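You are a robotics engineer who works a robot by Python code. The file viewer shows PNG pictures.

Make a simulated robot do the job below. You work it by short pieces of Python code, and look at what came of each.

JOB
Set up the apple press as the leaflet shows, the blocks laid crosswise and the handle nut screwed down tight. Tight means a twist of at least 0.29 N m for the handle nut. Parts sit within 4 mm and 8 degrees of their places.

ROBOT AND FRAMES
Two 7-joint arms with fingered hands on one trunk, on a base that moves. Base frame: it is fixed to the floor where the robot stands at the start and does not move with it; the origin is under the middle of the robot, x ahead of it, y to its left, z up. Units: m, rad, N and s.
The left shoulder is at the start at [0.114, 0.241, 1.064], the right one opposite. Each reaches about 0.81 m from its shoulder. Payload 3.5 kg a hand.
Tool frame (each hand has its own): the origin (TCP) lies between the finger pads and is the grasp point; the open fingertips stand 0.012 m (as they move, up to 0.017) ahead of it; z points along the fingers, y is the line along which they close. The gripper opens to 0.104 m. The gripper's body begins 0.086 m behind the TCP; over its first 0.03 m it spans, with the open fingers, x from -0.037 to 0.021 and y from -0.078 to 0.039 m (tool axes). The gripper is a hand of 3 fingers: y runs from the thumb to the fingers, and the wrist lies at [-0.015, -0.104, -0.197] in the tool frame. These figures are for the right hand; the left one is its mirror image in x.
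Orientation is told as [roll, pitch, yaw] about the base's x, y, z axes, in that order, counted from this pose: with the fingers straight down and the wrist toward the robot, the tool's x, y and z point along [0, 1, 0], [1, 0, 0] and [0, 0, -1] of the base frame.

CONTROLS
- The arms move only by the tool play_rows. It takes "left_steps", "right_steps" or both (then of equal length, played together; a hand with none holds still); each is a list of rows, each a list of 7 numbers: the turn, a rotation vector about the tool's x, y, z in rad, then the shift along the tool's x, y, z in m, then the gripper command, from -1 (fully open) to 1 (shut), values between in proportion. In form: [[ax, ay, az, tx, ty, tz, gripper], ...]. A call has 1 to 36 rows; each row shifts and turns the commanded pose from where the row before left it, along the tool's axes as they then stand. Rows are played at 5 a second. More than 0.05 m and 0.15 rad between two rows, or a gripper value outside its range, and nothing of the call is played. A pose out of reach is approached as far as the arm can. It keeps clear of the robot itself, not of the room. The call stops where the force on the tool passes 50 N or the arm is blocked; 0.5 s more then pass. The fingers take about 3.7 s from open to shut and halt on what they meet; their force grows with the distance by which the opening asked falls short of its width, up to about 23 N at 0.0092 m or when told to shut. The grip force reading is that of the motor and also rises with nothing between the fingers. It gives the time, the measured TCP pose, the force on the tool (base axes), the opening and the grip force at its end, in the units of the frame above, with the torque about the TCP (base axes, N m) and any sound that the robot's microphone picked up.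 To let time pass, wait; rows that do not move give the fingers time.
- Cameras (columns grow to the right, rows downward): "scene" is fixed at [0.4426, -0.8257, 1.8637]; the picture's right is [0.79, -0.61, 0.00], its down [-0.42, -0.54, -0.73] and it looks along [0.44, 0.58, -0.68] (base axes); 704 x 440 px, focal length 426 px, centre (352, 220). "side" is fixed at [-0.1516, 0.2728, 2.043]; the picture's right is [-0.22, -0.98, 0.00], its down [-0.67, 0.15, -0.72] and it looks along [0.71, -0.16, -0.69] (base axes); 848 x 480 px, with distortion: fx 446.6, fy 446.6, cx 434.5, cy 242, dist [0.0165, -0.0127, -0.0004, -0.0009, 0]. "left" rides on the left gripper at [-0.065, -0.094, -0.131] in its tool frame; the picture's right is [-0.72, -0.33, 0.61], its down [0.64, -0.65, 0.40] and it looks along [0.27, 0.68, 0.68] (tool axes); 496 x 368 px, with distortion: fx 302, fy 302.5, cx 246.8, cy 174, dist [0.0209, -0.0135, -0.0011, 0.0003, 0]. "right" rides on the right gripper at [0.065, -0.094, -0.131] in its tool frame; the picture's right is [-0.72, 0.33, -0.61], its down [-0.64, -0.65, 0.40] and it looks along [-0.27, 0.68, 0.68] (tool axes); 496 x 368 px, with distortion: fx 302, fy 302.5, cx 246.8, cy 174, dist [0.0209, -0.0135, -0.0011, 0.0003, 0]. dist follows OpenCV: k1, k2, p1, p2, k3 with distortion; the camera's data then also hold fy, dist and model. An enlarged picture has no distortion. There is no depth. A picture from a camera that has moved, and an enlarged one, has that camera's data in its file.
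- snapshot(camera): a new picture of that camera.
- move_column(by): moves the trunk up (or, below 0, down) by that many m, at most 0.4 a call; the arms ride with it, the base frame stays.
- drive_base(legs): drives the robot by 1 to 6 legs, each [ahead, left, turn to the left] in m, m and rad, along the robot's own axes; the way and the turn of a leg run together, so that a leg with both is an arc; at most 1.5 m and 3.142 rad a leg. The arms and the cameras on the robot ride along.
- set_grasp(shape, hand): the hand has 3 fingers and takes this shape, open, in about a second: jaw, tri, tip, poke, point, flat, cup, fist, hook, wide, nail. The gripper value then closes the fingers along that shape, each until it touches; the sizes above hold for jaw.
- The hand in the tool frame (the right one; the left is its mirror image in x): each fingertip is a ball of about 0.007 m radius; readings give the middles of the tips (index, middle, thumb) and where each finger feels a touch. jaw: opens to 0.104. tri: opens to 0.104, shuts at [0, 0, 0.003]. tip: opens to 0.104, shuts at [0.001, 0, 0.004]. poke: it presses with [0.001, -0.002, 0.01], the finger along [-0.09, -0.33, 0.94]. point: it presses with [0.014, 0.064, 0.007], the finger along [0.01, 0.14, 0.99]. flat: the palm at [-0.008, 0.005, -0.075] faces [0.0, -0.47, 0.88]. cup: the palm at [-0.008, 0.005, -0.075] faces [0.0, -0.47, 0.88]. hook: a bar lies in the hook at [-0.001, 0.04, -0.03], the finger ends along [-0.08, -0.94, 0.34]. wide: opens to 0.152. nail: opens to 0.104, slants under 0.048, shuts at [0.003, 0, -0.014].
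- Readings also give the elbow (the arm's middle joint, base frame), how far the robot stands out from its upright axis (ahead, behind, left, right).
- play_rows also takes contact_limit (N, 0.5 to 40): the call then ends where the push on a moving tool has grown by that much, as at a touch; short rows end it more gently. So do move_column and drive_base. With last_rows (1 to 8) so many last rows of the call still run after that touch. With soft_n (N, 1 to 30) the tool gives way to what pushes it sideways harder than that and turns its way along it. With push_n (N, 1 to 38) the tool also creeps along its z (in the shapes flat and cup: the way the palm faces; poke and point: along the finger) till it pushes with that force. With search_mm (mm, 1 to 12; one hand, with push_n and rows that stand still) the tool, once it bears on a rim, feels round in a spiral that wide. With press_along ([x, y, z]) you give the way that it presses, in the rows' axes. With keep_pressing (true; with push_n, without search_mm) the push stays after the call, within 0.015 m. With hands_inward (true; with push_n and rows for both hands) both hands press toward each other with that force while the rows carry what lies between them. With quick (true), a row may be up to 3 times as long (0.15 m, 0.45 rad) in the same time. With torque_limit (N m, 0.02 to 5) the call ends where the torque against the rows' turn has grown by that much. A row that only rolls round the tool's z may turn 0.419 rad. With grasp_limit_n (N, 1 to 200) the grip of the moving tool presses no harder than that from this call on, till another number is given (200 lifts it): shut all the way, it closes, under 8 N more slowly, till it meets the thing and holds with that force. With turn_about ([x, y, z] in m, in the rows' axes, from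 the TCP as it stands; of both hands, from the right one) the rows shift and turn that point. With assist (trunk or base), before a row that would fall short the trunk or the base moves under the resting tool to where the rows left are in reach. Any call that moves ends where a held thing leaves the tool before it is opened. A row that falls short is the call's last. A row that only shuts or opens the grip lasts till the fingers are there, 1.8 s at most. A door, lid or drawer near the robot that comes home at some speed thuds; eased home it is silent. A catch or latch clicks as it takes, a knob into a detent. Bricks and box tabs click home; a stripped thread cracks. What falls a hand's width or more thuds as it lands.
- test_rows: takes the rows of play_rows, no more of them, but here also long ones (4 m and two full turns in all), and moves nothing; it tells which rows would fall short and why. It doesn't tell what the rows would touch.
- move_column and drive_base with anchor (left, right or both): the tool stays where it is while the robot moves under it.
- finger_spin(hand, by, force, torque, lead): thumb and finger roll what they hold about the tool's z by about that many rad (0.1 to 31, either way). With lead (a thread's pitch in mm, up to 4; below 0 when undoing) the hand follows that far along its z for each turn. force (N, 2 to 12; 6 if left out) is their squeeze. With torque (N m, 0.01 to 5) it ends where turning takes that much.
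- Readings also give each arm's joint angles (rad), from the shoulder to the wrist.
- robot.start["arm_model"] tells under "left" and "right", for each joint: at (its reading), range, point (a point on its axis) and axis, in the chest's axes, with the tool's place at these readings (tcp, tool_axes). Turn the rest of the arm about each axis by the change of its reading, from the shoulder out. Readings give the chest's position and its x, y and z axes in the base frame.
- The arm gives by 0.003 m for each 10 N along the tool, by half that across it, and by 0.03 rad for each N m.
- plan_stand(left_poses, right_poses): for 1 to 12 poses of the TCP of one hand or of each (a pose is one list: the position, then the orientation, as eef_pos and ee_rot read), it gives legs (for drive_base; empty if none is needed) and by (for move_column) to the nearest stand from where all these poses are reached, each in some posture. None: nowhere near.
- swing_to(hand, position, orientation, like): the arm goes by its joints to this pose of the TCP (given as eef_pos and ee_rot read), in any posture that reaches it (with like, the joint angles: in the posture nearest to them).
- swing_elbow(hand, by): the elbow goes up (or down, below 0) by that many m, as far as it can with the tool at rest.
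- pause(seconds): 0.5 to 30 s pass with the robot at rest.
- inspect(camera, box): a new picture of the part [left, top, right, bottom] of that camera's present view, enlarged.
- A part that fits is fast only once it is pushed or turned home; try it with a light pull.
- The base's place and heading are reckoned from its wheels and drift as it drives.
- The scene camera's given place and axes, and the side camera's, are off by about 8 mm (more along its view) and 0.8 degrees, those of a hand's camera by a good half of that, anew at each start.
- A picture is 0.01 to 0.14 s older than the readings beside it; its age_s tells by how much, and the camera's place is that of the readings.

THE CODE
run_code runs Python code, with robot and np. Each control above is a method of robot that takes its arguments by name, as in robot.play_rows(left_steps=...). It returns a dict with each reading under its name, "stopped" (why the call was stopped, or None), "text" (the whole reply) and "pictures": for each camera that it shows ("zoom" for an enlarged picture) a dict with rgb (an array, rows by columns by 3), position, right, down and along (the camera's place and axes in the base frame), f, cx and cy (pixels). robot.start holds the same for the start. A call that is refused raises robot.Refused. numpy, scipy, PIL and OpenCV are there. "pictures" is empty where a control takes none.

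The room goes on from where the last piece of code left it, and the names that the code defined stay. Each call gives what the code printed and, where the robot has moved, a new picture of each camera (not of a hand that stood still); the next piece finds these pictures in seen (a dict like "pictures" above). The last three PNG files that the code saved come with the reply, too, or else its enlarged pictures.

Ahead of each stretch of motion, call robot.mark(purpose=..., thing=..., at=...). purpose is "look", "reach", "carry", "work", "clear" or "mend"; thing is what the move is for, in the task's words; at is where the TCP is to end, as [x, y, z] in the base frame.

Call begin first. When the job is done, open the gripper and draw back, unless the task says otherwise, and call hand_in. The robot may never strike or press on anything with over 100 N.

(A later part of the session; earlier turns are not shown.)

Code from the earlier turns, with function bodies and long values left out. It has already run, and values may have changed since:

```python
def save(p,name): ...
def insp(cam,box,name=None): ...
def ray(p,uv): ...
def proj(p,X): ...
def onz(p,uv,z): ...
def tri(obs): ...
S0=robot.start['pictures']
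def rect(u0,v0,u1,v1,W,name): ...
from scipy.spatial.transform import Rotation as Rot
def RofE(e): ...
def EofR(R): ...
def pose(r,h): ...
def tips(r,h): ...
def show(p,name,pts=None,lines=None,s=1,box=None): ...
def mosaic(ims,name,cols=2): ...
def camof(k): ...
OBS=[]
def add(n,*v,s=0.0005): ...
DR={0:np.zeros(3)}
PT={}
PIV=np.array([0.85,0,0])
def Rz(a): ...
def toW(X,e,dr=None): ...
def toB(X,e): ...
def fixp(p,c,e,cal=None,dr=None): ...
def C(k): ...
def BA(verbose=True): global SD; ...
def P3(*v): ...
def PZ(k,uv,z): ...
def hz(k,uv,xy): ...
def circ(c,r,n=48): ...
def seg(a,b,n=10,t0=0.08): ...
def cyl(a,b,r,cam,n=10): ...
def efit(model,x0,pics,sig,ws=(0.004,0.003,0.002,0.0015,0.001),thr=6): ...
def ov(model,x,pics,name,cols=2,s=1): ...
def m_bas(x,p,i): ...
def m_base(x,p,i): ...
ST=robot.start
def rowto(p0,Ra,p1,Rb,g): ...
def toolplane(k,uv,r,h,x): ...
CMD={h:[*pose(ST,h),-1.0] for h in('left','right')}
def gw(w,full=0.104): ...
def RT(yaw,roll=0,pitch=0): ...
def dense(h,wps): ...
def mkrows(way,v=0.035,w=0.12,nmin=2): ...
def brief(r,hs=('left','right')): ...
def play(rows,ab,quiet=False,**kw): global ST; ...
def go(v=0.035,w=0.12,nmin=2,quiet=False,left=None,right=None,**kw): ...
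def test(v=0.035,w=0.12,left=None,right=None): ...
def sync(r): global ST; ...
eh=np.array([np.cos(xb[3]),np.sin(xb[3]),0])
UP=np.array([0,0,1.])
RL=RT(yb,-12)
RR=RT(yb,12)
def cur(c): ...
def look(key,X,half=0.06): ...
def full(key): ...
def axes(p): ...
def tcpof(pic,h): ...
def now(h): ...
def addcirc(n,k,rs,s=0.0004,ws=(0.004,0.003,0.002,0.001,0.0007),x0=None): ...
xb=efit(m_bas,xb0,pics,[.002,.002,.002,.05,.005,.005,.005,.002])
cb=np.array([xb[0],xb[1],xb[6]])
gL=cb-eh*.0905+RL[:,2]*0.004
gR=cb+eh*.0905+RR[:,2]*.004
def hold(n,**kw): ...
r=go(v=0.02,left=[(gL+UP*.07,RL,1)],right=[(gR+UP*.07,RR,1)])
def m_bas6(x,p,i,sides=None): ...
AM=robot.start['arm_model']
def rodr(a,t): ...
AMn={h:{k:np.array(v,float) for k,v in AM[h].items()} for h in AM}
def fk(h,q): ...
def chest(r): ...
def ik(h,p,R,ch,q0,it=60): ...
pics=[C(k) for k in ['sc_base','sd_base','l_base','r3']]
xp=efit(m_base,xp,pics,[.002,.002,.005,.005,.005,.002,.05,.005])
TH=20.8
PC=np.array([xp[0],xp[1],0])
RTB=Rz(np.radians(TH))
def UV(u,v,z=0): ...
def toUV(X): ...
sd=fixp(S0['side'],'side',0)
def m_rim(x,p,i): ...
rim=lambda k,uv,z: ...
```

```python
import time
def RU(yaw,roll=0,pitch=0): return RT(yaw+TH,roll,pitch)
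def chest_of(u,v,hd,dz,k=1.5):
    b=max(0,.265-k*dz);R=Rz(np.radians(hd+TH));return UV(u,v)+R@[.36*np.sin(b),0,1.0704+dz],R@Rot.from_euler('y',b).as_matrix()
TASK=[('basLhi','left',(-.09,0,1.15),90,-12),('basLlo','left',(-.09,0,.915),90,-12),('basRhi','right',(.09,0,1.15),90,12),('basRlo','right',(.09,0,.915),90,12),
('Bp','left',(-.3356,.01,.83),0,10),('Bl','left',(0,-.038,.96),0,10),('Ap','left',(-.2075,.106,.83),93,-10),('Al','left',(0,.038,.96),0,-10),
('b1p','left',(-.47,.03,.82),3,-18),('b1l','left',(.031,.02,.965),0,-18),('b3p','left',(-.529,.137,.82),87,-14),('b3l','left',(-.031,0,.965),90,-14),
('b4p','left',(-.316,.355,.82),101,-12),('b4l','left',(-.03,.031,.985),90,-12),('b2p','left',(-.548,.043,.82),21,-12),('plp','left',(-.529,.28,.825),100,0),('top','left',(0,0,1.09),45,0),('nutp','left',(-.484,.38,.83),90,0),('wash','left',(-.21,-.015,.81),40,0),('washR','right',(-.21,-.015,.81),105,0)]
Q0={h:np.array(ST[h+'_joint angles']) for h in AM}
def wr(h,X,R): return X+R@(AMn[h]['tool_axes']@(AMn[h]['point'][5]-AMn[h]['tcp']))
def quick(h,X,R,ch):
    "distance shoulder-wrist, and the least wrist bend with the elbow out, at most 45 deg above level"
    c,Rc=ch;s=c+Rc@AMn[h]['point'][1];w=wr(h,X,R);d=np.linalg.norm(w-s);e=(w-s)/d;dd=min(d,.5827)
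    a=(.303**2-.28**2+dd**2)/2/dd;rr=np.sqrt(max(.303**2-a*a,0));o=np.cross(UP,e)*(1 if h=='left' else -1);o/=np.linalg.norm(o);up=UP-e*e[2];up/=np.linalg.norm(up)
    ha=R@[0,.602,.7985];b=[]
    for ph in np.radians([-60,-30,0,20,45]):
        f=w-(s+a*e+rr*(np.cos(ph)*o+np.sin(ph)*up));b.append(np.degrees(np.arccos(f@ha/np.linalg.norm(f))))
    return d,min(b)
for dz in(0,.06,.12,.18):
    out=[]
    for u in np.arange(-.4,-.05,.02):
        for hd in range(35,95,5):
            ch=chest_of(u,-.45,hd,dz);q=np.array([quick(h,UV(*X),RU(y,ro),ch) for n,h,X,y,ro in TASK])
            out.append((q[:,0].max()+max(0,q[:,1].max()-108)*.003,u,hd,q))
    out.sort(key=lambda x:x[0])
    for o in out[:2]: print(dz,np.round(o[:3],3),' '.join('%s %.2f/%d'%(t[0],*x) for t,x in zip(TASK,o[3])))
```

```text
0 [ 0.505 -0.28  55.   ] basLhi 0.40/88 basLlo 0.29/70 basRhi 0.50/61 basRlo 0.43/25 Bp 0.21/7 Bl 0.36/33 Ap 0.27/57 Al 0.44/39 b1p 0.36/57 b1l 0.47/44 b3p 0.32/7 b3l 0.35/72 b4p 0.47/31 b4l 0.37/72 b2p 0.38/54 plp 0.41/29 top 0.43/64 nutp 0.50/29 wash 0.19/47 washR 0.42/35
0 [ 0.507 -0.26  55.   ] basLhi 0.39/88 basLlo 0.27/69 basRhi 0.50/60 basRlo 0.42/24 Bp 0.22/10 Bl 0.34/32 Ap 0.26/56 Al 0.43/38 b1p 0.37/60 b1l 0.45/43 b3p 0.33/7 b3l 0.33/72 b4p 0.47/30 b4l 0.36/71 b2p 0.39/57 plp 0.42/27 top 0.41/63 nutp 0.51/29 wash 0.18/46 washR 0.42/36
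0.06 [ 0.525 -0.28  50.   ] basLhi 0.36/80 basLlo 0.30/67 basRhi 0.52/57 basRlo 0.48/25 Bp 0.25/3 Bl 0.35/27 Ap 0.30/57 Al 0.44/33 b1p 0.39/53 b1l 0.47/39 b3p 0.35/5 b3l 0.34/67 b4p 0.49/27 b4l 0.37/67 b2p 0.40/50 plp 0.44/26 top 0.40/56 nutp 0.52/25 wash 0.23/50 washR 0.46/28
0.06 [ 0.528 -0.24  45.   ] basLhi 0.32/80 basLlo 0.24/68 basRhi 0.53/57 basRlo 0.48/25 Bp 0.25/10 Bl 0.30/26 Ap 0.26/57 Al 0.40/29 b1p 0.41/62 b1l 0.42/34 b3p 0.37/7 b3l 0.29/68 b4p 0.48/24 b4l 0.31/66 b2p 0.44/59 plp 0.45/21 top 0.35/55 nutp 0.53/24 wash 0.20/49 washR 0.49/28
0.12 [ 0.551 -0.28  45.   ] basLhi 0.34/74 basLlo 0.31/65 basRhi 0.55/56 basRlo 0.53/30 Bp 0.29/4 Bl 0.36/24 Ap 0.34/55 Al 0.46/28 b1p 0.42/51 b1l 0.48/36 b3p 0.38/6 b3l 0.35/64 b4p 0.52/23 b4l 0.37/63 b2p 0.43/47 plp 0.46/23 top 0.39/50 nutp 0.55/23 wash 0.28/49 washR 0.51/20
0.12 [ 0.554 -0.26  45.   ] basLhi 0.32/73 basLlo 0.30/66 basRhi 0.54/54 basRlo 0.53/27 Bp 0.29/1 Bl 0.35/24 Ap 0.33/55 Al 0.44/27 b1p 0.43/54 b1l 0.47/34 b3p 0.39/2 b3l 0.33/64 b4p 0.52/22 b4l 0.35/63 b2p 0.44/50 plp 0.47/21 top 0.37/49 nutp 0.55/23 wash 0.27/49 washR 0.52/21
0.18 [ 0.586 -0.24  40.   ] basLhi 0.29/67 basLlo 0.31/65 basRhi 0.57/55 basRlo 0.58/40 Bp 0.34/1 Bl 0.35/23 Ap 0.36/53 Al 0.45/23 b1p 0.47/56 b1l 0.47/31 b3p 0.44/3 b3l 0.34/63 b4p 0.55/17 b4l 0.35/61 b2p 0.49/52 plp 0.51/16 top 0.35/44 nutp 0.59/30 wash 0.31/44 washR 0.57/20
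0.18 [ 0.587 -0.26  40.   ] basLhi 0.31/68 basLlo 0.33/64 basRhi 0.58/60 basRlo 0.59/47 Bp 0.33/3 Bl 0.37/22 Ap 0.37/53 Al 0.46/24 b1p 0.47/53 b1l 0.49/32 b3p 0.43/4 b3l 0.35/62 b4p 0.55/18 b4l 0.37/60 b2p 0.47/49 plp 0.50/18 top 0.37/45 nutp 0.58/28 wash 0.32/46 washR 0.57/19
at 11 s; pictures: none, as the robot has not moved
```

```python
r=robot.move_column(by=0.06);ST=r
for h in CMD: CMD[h][0]=CMD[h][0]+UP*0.06
brief(r);print(r['trunk travel left (down, up)'])
def pin(u,v,hd):
    c=UV(u,v);a=np.radians(hd+TH);R=Rz(a)
    L=[list(c+R@x)+[0,0,a+y] for x,y in [([.72,.24,1.15],0),([.07,.88,1.15],1.57),([-.4,.68,1.15],2.4)]]
    Rr=[list(c+R@x)+[0,0,a+y] for x,y in [([.72,-.24,1.15],0),([.07,-.88,1.15],-1.57),([-.4,-.68,1.15],-2.4)]]
    for s in (1,.97,.93,.88):
        f=lambda P:[[float(z) for z in list(c[:2]+(np.array(p[:2])-c[:2])*s)+p[2:]] for p in P]
        r=robot.plan_stand(left_poses=f(L),right_poses=f(Rr))
        if r and r.get('legs') is not None: break
    lg=r.get('legs');print((u,v,hd),s,r['text'].replace('\n',' '), toUV([lg[0][0],lg[0][1],0]) if lg else None)
for w in[(-1.0,-.2,0),(-.9,-.48,20),(-.6,-.58,45),(-.27,-.46,60),(-.27,-.40,60)]: pin(*w)
```

```text
t 12.0 stopped None {'left_touch': [[-0.0073, 0.036, -0.0077], [0.0099, 0.0349, -0.0102], [-0.0002, -0.0332, -0.0068]], 'right_touch': [[0.0066, 0.0351, -0.006], [-0.0093, 0.0324, -0.0082], [0.0009, -0.0343, -0.0056]]}
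left [0.5718, 0.1699, 1.0052] [-11.8   0.1  25.9] err [ 0.6 -0.4 -0.1] F [-0.2, 0.2, -8.3] T [0.04, -0.05, 0.07] w 0.0477 gf 23.3 
   q [1.386, 0.562, -0.834, 1.948, 0.709, -1.932, 1.401] elb [0.3456, 0.3822, 1.0424] tips [[-0.0052, 0.0344, 0.0047], [0.0112, 0.0249, 0.0032], [-0.0003, -0.035, 0.0031]]
right [0.6506, 0.009, 1.0051] [12.1 -0.1 26.1] err [ 1.1  0.  -0.2] F [1.4, 0.2, -7.7] T [-0.04, 0.08, -0.14] w 0.0503 gf 23.3 
   q [1.515, 0.091, -0.789, 1.162, 0.915, -1.433, 0.4] elb [0.3896, -0.2472, 1.0667] tips [[0.0056, 0.0341, 0.0023], [-0.0114, 0.0252, 0.0027], [0.0008, -0.0361, 0.003]]
base [-0.0002, -0.0005, -0.001] chest [0.0734, -0.0002, 1.1285] [0.9799, 0.0, -0.1993]
[-0.224, 0.53]
(-1.0, -0.2, 0) 0.93 legs: [[0.15, -0.45, 0.0], [0.0, 0.0, 0.262]] by: 0.2 [-0.9688 -0.1505  0.    ]
(-0.9, -0.48, 20) 0.93 legs: [[0.375, -0.675, 0.0], [0.0, 0.0, 0.524]] by: 0.2 [-0.8383 -0.4407  0.    ]
(-0.6, -0.58, 45) 0.97 legs: [[0.675, -0.675, 0.0], [0.0, 0.0, 1.047]] by: 0.3 [-0.5579 -0.5473  0.    ]
(-0.27, -0.46, 60) 0.93 legs: [[0.9, -0.45, 0.0], [0.0, 0.0, 1.571]] by: 0.2 [-0.2677 -0.4168  0.    ]
(-0.27, -0.4, 60) 0.93 legs: [[0.975, -0.375, 0.0], [0.0, 0.0, 1.571]] by: 0.2 [-0.1709 -0.3733  0.    ]
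at 12 s; pictures: scene, right, left, side
```

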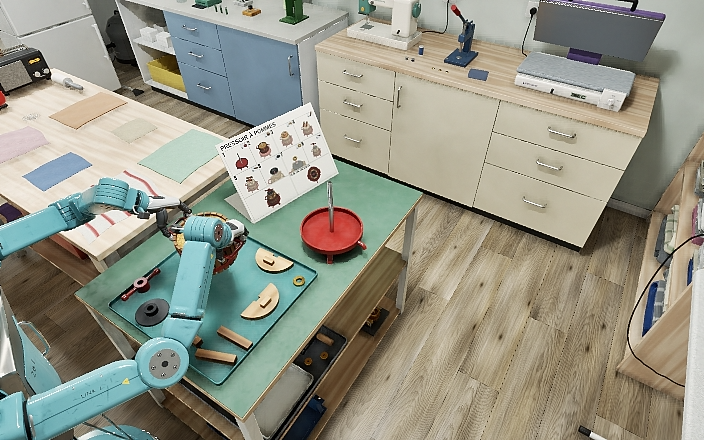

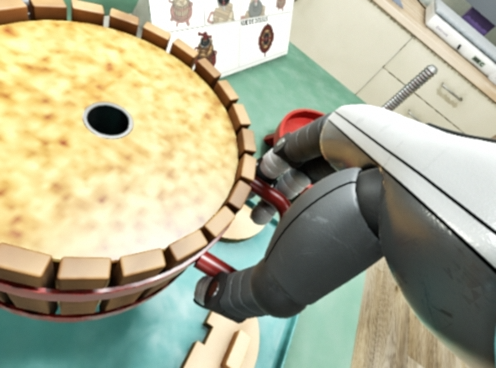

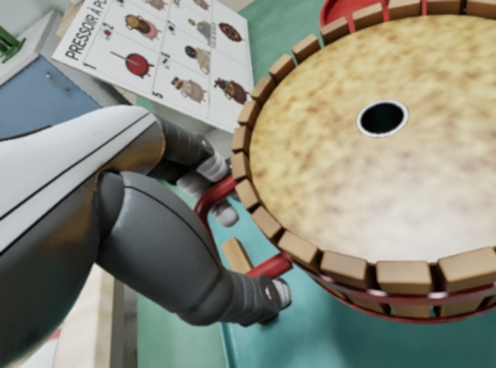

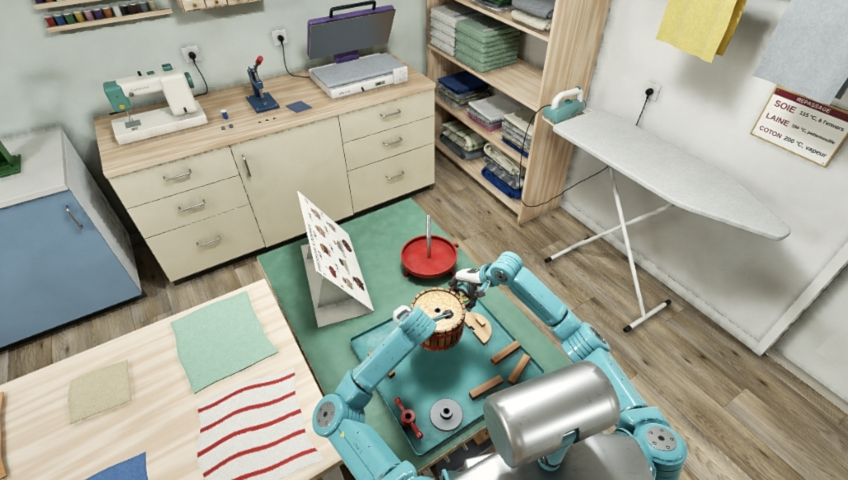

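```python
def staves(c,R,g,cam):
    ri,ro,hw,dz,ph,rp=g;out=[]
    for k in range(24):
        Q=R@Rz(ph+k*np.pi/12);f=lambda a,b,z=dz:c+Q@np.array([a,b,z])
        out+=[seg(f(ri,-hw),f(ri,hw),3,.25),seg(f(ro,-hw),f(ro,hw),3,.25),seg(f(ri,-hw),f(ro,-hw),2,.35),seg(f(ri,hw),f(ro,hw),2,.35)]
    return out
def farpulp(c,R,rp,a0): 
    a=a0+np.linspace(-1.3,1.3,40);return [c+np.c_[rp*np.cos(a),rp*np.sin(a),0*a]@R.T]
def azim(p,c): d=np.array(c)-p['position'];return np.arctan2(d[1],d[0])
m=lambda g,p,i: staves(xb[:3],Rz(xb[3]),g,p['position'])+farpulp(xb[:3],np.eye(3),g[5],azim(p,xb[:3]))
pics=[C(k) for k in['sc_bas','sd_bas']]
X=PZ('sd_bas',(346,362),.898)-xb[:3];ph=(np.arctan2(X[1],X[0])-xb[3])%(np.pi/12);print(np.degrees(ph),np.linalg.norm(X[:2]))
gs=efit(m,[.070,.078,.008,.004,ph,.07],pics,[.002,.002,.002,.003,.03,.002],ws=(.002,.0015,.001,.001));print(gs)
ov(m,gs,pics,'a.png')
def fitbas(x0,pics,ws=(0.004,0.003,0.002,0.0015,0.001,.001)):
    az=[azim(p,x0[:3]) for p in pics]
    def mm(x,p,i):
        T_=Rot.from_rotvec([x[3],x[4],0]).as_matrix()
        return m_bas6(x,p,i)+staves(x[:3],T_@Rz(x[5]),gs,None)+farpulp(x[:3],T_,gs[5],az[i])
    x=efit(mm,x0,pics,[.005,.005,.005,.05,.05,.05],ws);print(x[:3],np.degrees(x[3:]));return x,mm
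pics=[full('l_p3'),full('r_p3'),look('sd_p3',[.61,.09,1.02],.11),look('sc_p3',[.61,.09,1.02],.11)]
c0=P3(('l_p3',(382,118)),('r_p3',(108,119.5)));print(c0)
x0=np.r_[c0[0],0,0,xb[3]];ims=[]
for p in pics[:3]:
    x,mm=fitbas(x0,[p]);ims.append(show(p,None,lines=mm(x,p,0),s=1.7 if len(ims)<2 else 1))
xh,mm=fitbas(x0,pics[:3]);ims.append(show(pics[3],None,lines=mm(xh,pics[3],0)))
mosaic(ims,'b.png')
```

```text
0.32695783542347273 0.07180580479441655
n 546 inl 0.94 sd [0.0001 0.     0.     0.     0.0006 0.0001]
[0.0703 0.0779 0.008  0.0078 0.0008 0.07  ]
(array([0.6132, 0.0908, 1.0254]), [0.0005198339005304832, 0.000519833900530365])
n 256 inl 0.96 sd [0.0001 0.0001 0.0001 0.0015 0.0017 0.0009]
[0.6126 0.0914 1.0273] [  1.0631  -1.9445 -64.3827]
n 251 inl 0.94 sd [0.0001 0.0001 0.0002 0.0014 0.002  0.0009]
[0.6132 0.0908 1.0247] [  1.171   -2.1461 -64.3727]
n 334 inl 0.94 sd [0.0006 0.0001 0.0008 0.0015 0.0016 0.001 ]
[0.6133 0.0901 1.0251] [  1.1105  -1.9049 -64.3981]
n 739 inl 0.82 sd [0.0001 0.     0.0001 0.001  0.001  0.0007]
[0.6128 0.0903 1.0257] [  0.9861  -1.7458 -64.5383]
at 12 s; pictures: a.png, b.png
```

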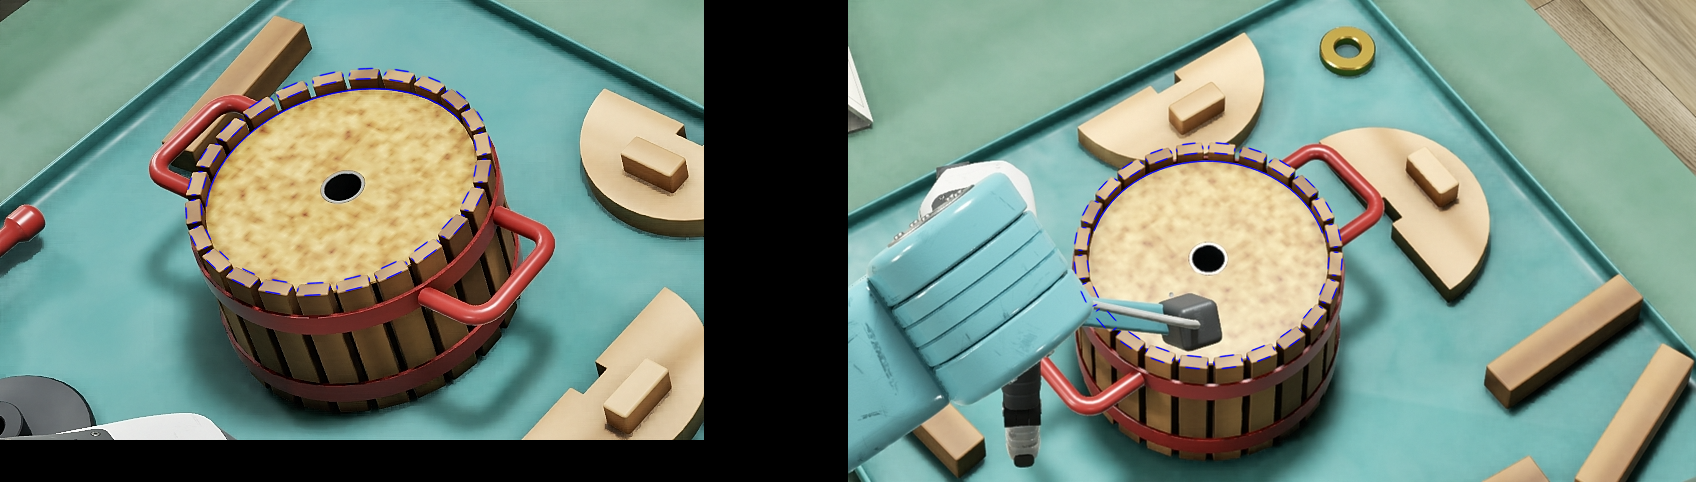

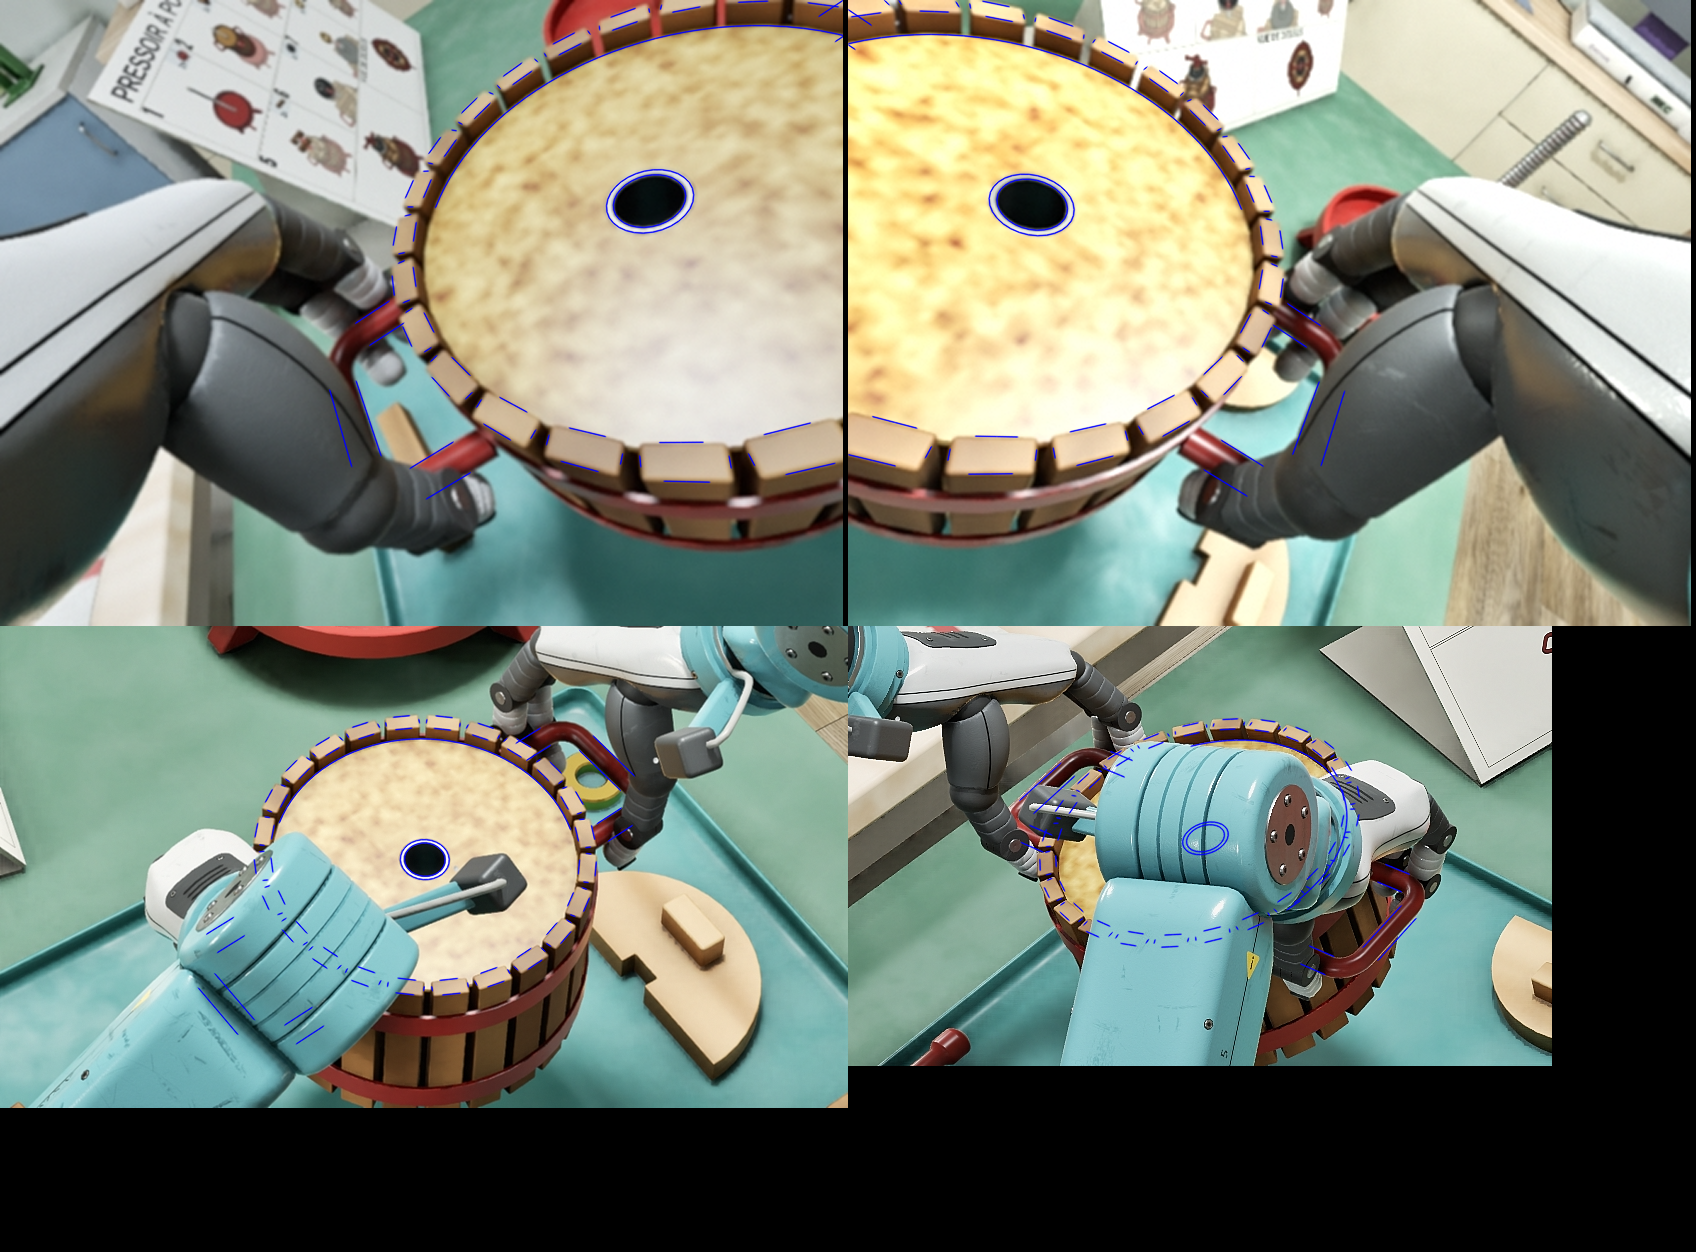

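```python
Bp=np.array([.6130,.0907,1.0256]);BR=Rot.from_rotvec(np.radians([1.11,-2.0,0])).as_matrix()@Rz(np.radians(-64.38))
REL={h:(BR.T@(CMD[h][0]-Bp),BR.T@CMD[h][1]) for h in CMD}
def both(wps,g=1): return {h:[(np.array(p)+R@REL[h][0],R@REL[h][1],g) for p,R in wps] for h in REL}
SU,SV,SH=-.27,-.455,57
def rel(X,R=None):
    Q=Rz(np.radians(SH+TH));x=Q.T@(np.array(X)-UV(SU,SV));return x if R is None else (x,Q.T@R)
ch=chest_of(SU,SV,SH,.058,1.1)
print(' '.join('%s %.2f/%d'%(n,*quick(h,UV(*X),RU(y,ro),ch)) for n,h,X,y,ro in TASK))
hi=rel(UV(0,0,1.172),RTB);lo=rel(UV(0,0,.935),RTB);print(hi[0])
test(**both([hi]));test(**both([hi,lo]))
TK={n:(UV(*X),RU(y,ro)) for n,h,X,y,ro in TASK}
def L(n,dz=0): x,R=rel(TK[n][0]+UP*dz,TK[n][1]);return (x,R,1)
park=(np.array([.45,-.3,1.05]),RT(0),1)
for seq in[['Bp','Bl'],['Ap','Al'],['b1p','b1l'],['b3p','b3l'],['b4p','b4l'],['b2p','b4l'],['plp','top'],['wash','top'],['nutp','top']]:
    w=[L(seq[0],.15),L(seq[0]),L(seq[0],.15),L(seq[1])]
    print(seq,end=' ');rows,ab=mkrows(dict(left=w,right=[park]*4),.06,.25);print(robot.test_rows(**rows)['text'].split('\n')[0])
```

```text
basLhi 0.38/79 basLlo 0.31/65 basRhi 0.49/52 basRlo 0.44/20 Bp 0.26/3 Bl 0.37/27 Ap 0.32/55 Al 0.46/36 b1p 0.40/54 b1l 0.49/43 b3p 0.35/5 b3l 0.36/66 b4p 0.51/28 b4l 0.38/66 b2p 0.41/49 plp 0.45/26 top 0.42/56 nutp 0.54/27 wash 0.24/46 washR 0.44/32
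[0.5286 0.0214 1.172 ]
8 rows: every row is in reach
left fingertips at the last pose, as now bent (base frame): [[0.508, 0.108, 1.147], [0.491, 0.116, 1.145], [0.447, 0.075, 1.15]]
right fingertips at the last pose, as now bent (base frame): [[0.599, -0.031, 1.15], [0.601, -0.05, 1.147], [0.543, -0.074, 1.152]]
15 rows: every row is in reach
left fingertips at the last pose, as now bent (base frame): [[0.507, 0.108, 0.91], [0.491, 0.117, 0.908], [0.447, 0.075, 0.913]]
right fingertips at the last pose, as now bent (base frame): [[0.599, -0.031, 0.913], [0.601, -0.05, 0.91], [0.544, -0.074, 0.915]]
['Bp', 'Bl'] every row is in reach
['Ap', 'Al'] every row is in reach
['b1p', 'b1l'] every row is in reach
['b3p', 'b3l'] left hand would fall short: row 17, 18, 19 (row 17: joint 4 at its end (1 is at the shoulder); short by 0.039 m and 0.0 rad; another posture of the arm reaches the last pose; with assist the robot looks for a place from which the rows are in reach)
['b4p', 'b4l'] every row is in reach
['b2p', 'b4l'] every row is in reach
['plp', 'top'] every row is in reach
['wash', 'top'] left hand would fall short: row 7, 8, 9, 10, 11, 12, 13 (row 7: joint 4 at its end (1 is at the shoulder); short by 0.014 m and 0.052 rad; another posture of the arm reaches the last pose; with assist the robot looks for a place from which the rows are in reach)
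['nutp', 'top'] every row is in reach
at 12 s; pictures: scene, side
```

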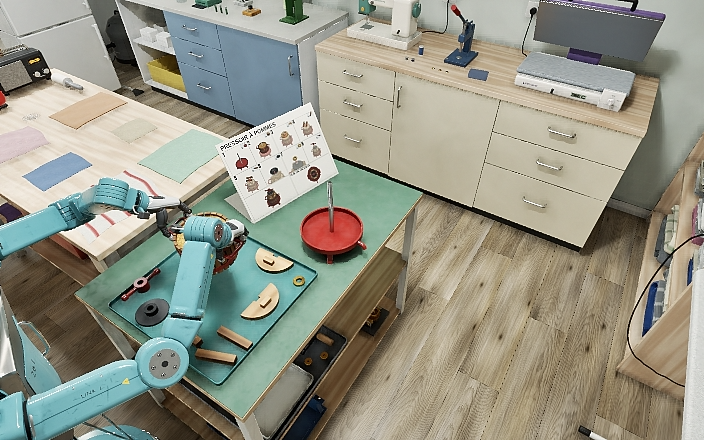

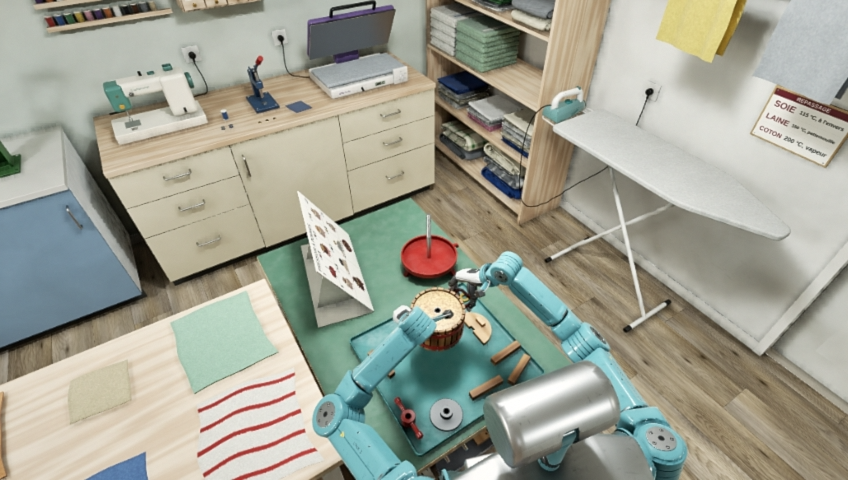

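```python
r=go(v=0.025,**both([hi]))
def leg(a,b):
    th=b[2]-a[2];d=Rz(-a[2])[:2,:2]@(np.array(b[:2])-a[:2])
    V=np.eye(2) if abs(th)<1e-6 else np.array([[np.sin(th),np.cos(th)-1],[1-np.cos(th),np.sin(th)]])/th
    return [float(x) for x in np.linalg.solve(V,d)]+[float(th)]
def stand(u,v,h): return np.r_[UV(u,v)[:2],np.radians(h+TH)]
Wp=[np.array(ST['robot x, y, heading']),stand(-1.02,-.2,0),stand(-.68,-.58,48)]
if not r['stopped']:
    legs=[leg(a,b) for a,b in zip(Wp,Wp[1:])];print(legs,Wp)
    b0=np.array(ST['robot x, y, heading']);CMD0={h:[Rz(-b0[2])@(CMD[h][0]-[b0[0],b0[1],0]),Rz(-b0[2])@CMD[h][1]] for h in CMD}
    r=robot.drive_base(legs=legs);ST=r
    b1=np.array(r['robot x, y, heading'])
    for h in CMD: CMD[h][:2]=[Rz(b1[2])@CMD0[h][0]+[b1[0],b1[1],0],Rz(b1[2])@CMD0[h][1]]
    brief(r);print(r['stands out'])
```

```text
t 14.6 stopped None {'left_touch': [[-0.0051, 0.0361, -0.0074], [0.0099, 0.0354, -0.01], [0.0001, -0.0332, -0.0069]], 'right_touch': [[0.0073, 0.0356, -0.0061], [-0.0107, 0.035, -0.0118], [-0.0001, -0.0328, -0.0054]], "left joints allow a turn about the tool's z of": [3.665, -1.745], "right joints allow a turn about the tool's z of": [1.745, -1.047]}
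left [0.4775, 0.0922, 1.1525] [-11.9   2.5  33.3] err [ 1.2 -2.2  0.9] F [0.1, -0.1, -8.6] T [0.02, -0.06, 0.1] w 0.0475 gf 22.3 
   q [2.213, 0.464, -1.297, 1.904, 1.459, -1.979, 2.0] elb [0.3418, 0.3505, 1.2534] tips [[-0.0052, 0.0344, 0.0047], [0.0112, 0.0249, 0.0032], [-0.0001, -0.0346, 0.0032]]
right [0.576, -0.0549, 1.1544] [11.7  2.3 32.9] err [1.3 0.6 2.4] F [0.5, -0.4, -10.1] T [-0.05, 0.1, -0.1] w 0.0486 gf 23.2 
   q [1.773, 0.243, -0.703, 1.312, 1.229, -1.772, 0.412] elb [0.3843, -0.2961, 1.1516] tips [[0.0056, 0.0341, 0.0023], [-0.0121, 0.0262, 0.0029], [0.0003, -0.0346, 0.0034]]
base [-0.0003, -0.0005, -0.001] chest [0.0717, 0.0, 1.1292] [0.9802, 0.0, -0.1979]
[[0.02565493200671293, -0.530098132816464, 0.36402848441482055], [0.1607039847141974, -0.4999295868112977, 0.837758040957278]] [array([-0.0003, -0.0005, -0.001 ]), array([ 0.1197, -0.5145,  0.363 ]), array([ 0.5725, -0.749 ,  1.2008])]
t 20.4 stopped None {'left_touch': [[-0.0076, 0.0362, -0.0078], [0.0103, 0.0338, -0.0119], [0.0003, -0.0335, -0.007]], 'right_touch': [[0.0071, 0.0357, -0.0056], [-0.0102, 0.0344, -0.0117], [0.0002, -0.0323, -0.006]]}
left [0.6379, -0.2423, 1.1532] [-12.    2.4 104.5] err [ 1.9 -1.7  1.6] F [-1.4, 1.4, -8.6] T [0.02, 0.02, 0.22] w 0.0464 gf 23.0 
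   q [2.211, 0.464, -1.295, 1.906, 1.459, -1.981, 2.004] elb [0.353, -0.2852, 1.2525] tips [[-0.0063, 0.0347, 0.0041], [0.0108, 0.026, 0.0039], [-0.0001, -0.0346, 0.0032]]
right [0.8114, -0.198, 1.1537] [ 11.9   2.2 104.4] err [ 1.6 -1.4  1.7] F [0.6, -0.2, -9.1] T [-0.11, -0.01, -0.11] w 0.0484 gf 23.5 
   q [1.77, 0.244, -0.7, 1.316, 1.232, -1.768, 0.407] elb [0.9763, -0.4555, 1.1477] tips [[0.0056, 0.0341, 0.0023], [-0.0121, 0.0262, 0.0029], [0.0009, -0.0347, 0.0024]]
base [0.57, -0.7221, 1.237] chest [0.5956, -0.6555, 1.1294] [0.3186, 0.9271, -0.1975]
[0.642, 0.24, 0.415, 0.37]
at 20 s; pictures: scene, right, left, side
```

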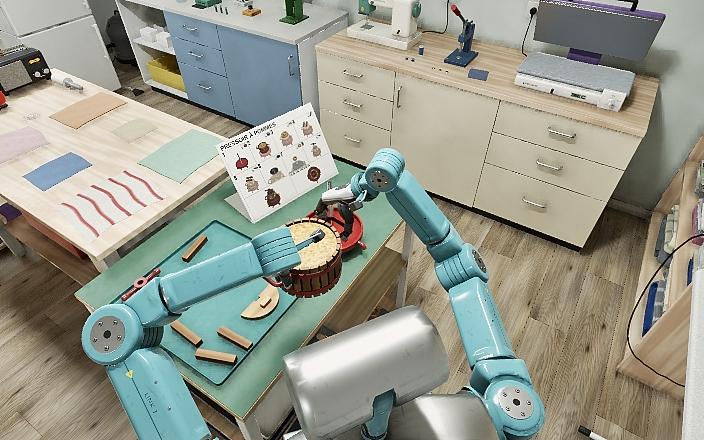

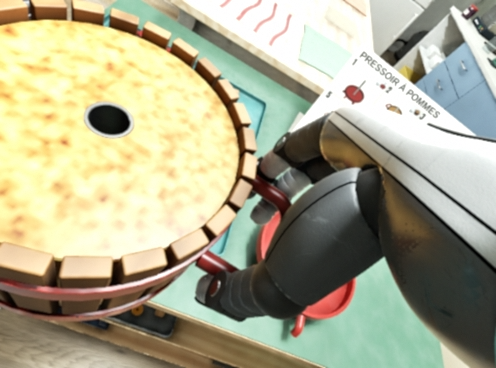

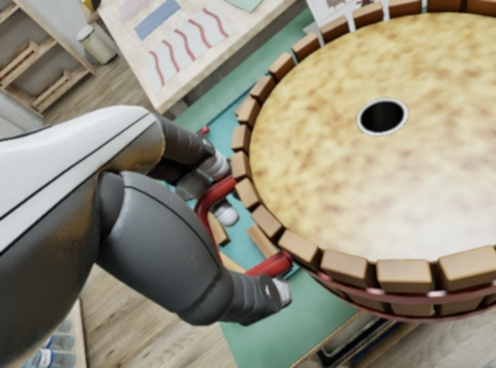

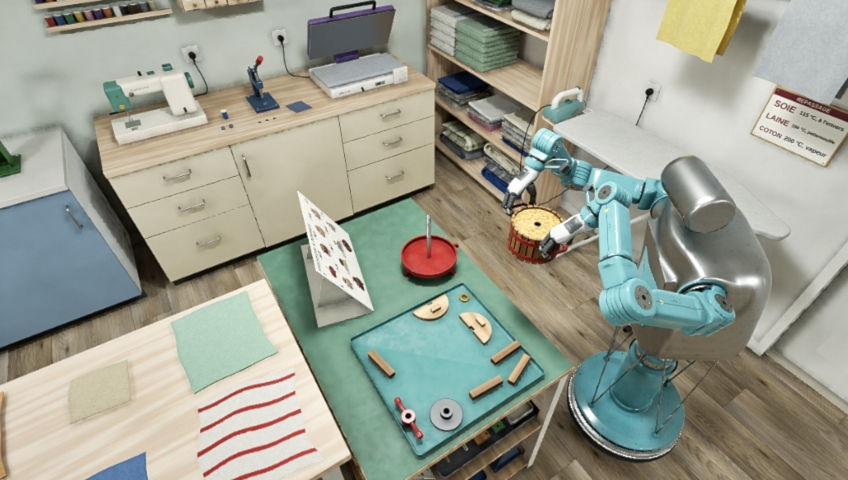

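```python
EPOCH=1;DR[1]=np.zeros(3)
def basket_cmd():
    R=CMD['left'][1]@REL['left'][1].T;return CMD['left'][0]-R@REL['left'][0],R
p,R=basket_cmd();print(p,np.degrees(Rot.from_matrix(R).as_euler('xyz')))
pics=[look('sc_p4',p,.12),look('sd_p4',p,.12),look('sd_t1',[.55,.2,.82],.1),look('sc_t1',[.55,.25,.82],.1)]
mosaic([show(q,None,[p]) for q in pics],'a.png')
```

```text
[ 0.7221 -0.215   1.172 ] [ 0.      0.     13.9322]
at 20 s; pictures: a.png
```

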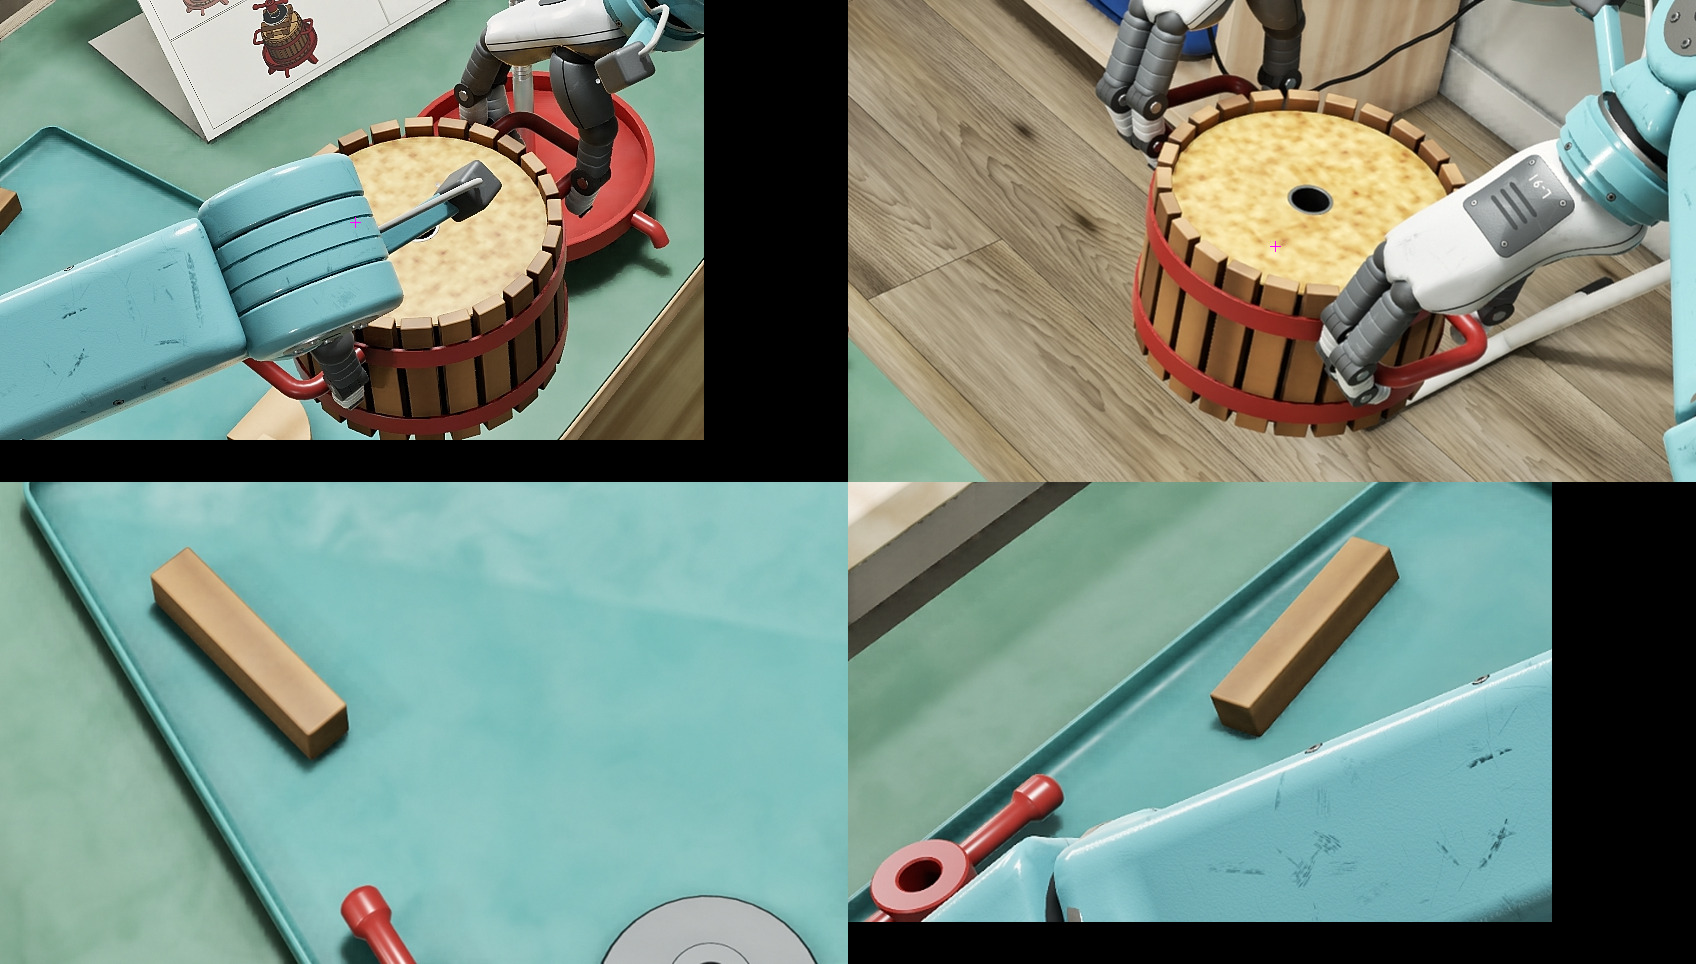

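```python
add('b4a',('sd_t1',(188,65)),('sc_t1',(541,65)));add('b4b',('sd_t1',(151,92)),('sc_t1',(506,55)));add('b4c',('sd_t1',(308,252)),('sc_t1',(363,215)));add('b4d',('sd_t1',(346,222)),('sc_t1',(401,227)))
c0=PZ('sd_p4',(463,199.5),1.172);print(c0)
xw,mm=fitbas(np.r_[c0,0,0,np.radians(12)],[C('sc_p4'),C('sd_p4')])
xl,_=fitbas(np.r_[p,0,0,np.radians(13.9)],[full('l_p4')]);xr,_=fitbas(np.r_[p,0,0,np.radians(13.9)],[full('r_p4')])
def setdrift(e,xw,xo):
    a=xw[5]-xo[5];t=xw[:3]-((xo[:3]-PIV)@Rz(a).T+PIV);DR[e]=np.array([t[0],t[1],a]);print('drift',DR[e],'dz',t[2])
setdrift(1,xw,(xl+xr)/2)
b=np.array(ST['robot x, y, heading']);bw=np.r_[toW([b[0],b[1],0],1)[:2],b[2]+DR[1][2]];print(toUV([*bw[:2],0]),np.degrees(bw[2])-TH)
lg=leg(bw,stand(SU,SV,SH));print(lg)
ov(mm,xw,[C('sc_p4'),C('sd_p4')],'a.png')
```

```text
[ 0.7508 -0.2454  1.172 ]
n 507 inl 0.81 sd [0.0001 0.0001 0.0001 0.001  0.0007 0.0009]
[ 0.7508 -0.2448  1.1722] [ 0.5175 -0.4545 11.8059]
n 247 inl 0.96 sd [0.0001 0.0001 0.0002 0.0019 0.0016 0.001 ]
[ 0.7222 -0.2161  1.1768] [ 0.2207 -0.104  14.2476]
n 253 inl 0.92 sd [0.0001 0.0001 0.0002 0.002  0.0014 0.0009]
[ 0.7261 -0.217   1.174 ] [ 0.4578 -0.2679 14.0591]
drift [ 0.0354 -0.0336 -0.041 ] dz -0.0031521677995898223
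[-0.6747 -0.5763  0.    ] 47.7274523489849
[0.34357720816197485, -0.24671999060011748, 0.16183648655827954]
at 20 s; pictures: a.png
```

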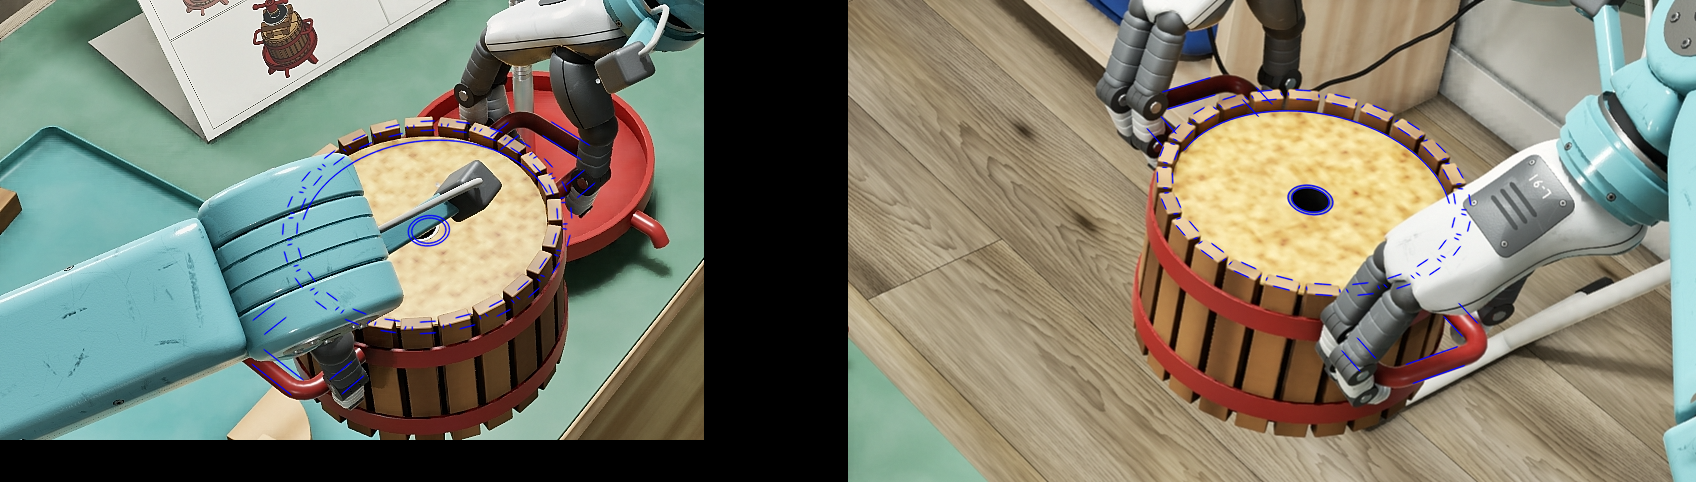

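```python
def addbas(n,keys,x0):
    out=[]
    for k in keys:
        x,_=fitbas(x0,[C(k)]);out.append(x)
        add(n,(k,tuple(proj(C(k),x[:3]))),s=.0004 if k[0]=='s' else .0012)
    return out
addbas('hole4',['sc_p4','sd_p4'],xw);KN4=basket_cmd()
def drive(legs):
    global ST,EPOCH
    b0=np.array(ST['robot x, y, heading']);C0={h:[Rz(-b0[2])@(CMD[h][0]-[b0[0],b0[1],0]),Rz(-b0[2])@CMD[h][1]] for h in CMD}
    r=robot.drive_base(legs=legs);ST=r;b1=np.array(r['robot x, y, heading'])
    for h in CMD: CMD[h][:2]=[Rz(b1[2])@C0[h][0]+[b1[0],b1[1],0],Rz(b1[2])@C0[h][1]]
    EPOCH+=1;DR[EPOCH]=DR[EPOCH-1].copy();brief(r)
drive([lg])
p,R=basket_cmd();print(toW(p,2))
pics=[look('sc_p5',UV(0,0,1.1),.14),look('sd_p5',UV(0,0,1.1),.14)];full('l_p5');full('r_p5')
mosaic([show(q,None,[toW(p,2),PT['rodtop']]) for q in pics],'a.png')
```

```text
n 236 inl 0.75 sd [0.0004 0.0007 0.0009 0.0023 0.0023 0.0016]
[ 0.7466 -0.2467  1.1769] [ 3.9239  0.6129 12.9288]
n 346 inl 0.92 sd [0.0008 0.0004 0.0008 0.0011 0.0011 0.001 ]
[ 0.7471 -0.2427  1.1759] [ 0.569  -0.215  11.7321]
t 23.3 stopped None {'left_touch': [[-0.008, 0.0361, -0.0077], [0.01, 0.0348, -0.0121], [-0.001, -0.033, -0.0072]], 'right_touch': [[0.0067, 0.0339, -0.0066], [-0.0115, 0.035, -0.0109], [-0.0006, -0.0327, -0.0066]]}
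left [0.8805, 0.0313, 1.152] [-12.    2.3 114.1] err [-0.5 -3.7  0.4] F [-0.5, -0.3, -8.7] T [0.07, 0.0, 0.2] w 0.0464 gf 23.2 
   q [2.211, 0.464, -1.295, 1.906, 1.459, -1.981, 2.004] elb [0.6051, -0.0609, 1.2538] tips [[-0.0063, 0.0347, 0.0041], [0.011, 0.0252, 0.0031], [-0.0001, -0.0346, 0.0032]]
right [1.044, 0.1044, 1.1549] [ 11.9   2.2 113.8] err [-1.2 -2.8  2.9] F [0.5, -0.2, -8.8] T [-0.12, -0.04, -0.11] w 0.0483 gf 23.2 
   q [1.77, 0.244, -0.7, 1.316, 1.232, -1.768, 0.408] elb [1.2514, -0.1219, 1.1481] tips [[0.0056, 0.0341, 0.0023], [-0.0121, 0.0262, 0.0029], [-0.0001, -0.0357, 0.0033]]
base [0.8955, -0.4507, 1.403] chest [0.9053, -0.383, 1.1307] [0.1612, 0.9669, -0.198]
[1.0001 0.0363 1.172 ]
at 23 s; pictures: scene, right, left, side, a.png
```

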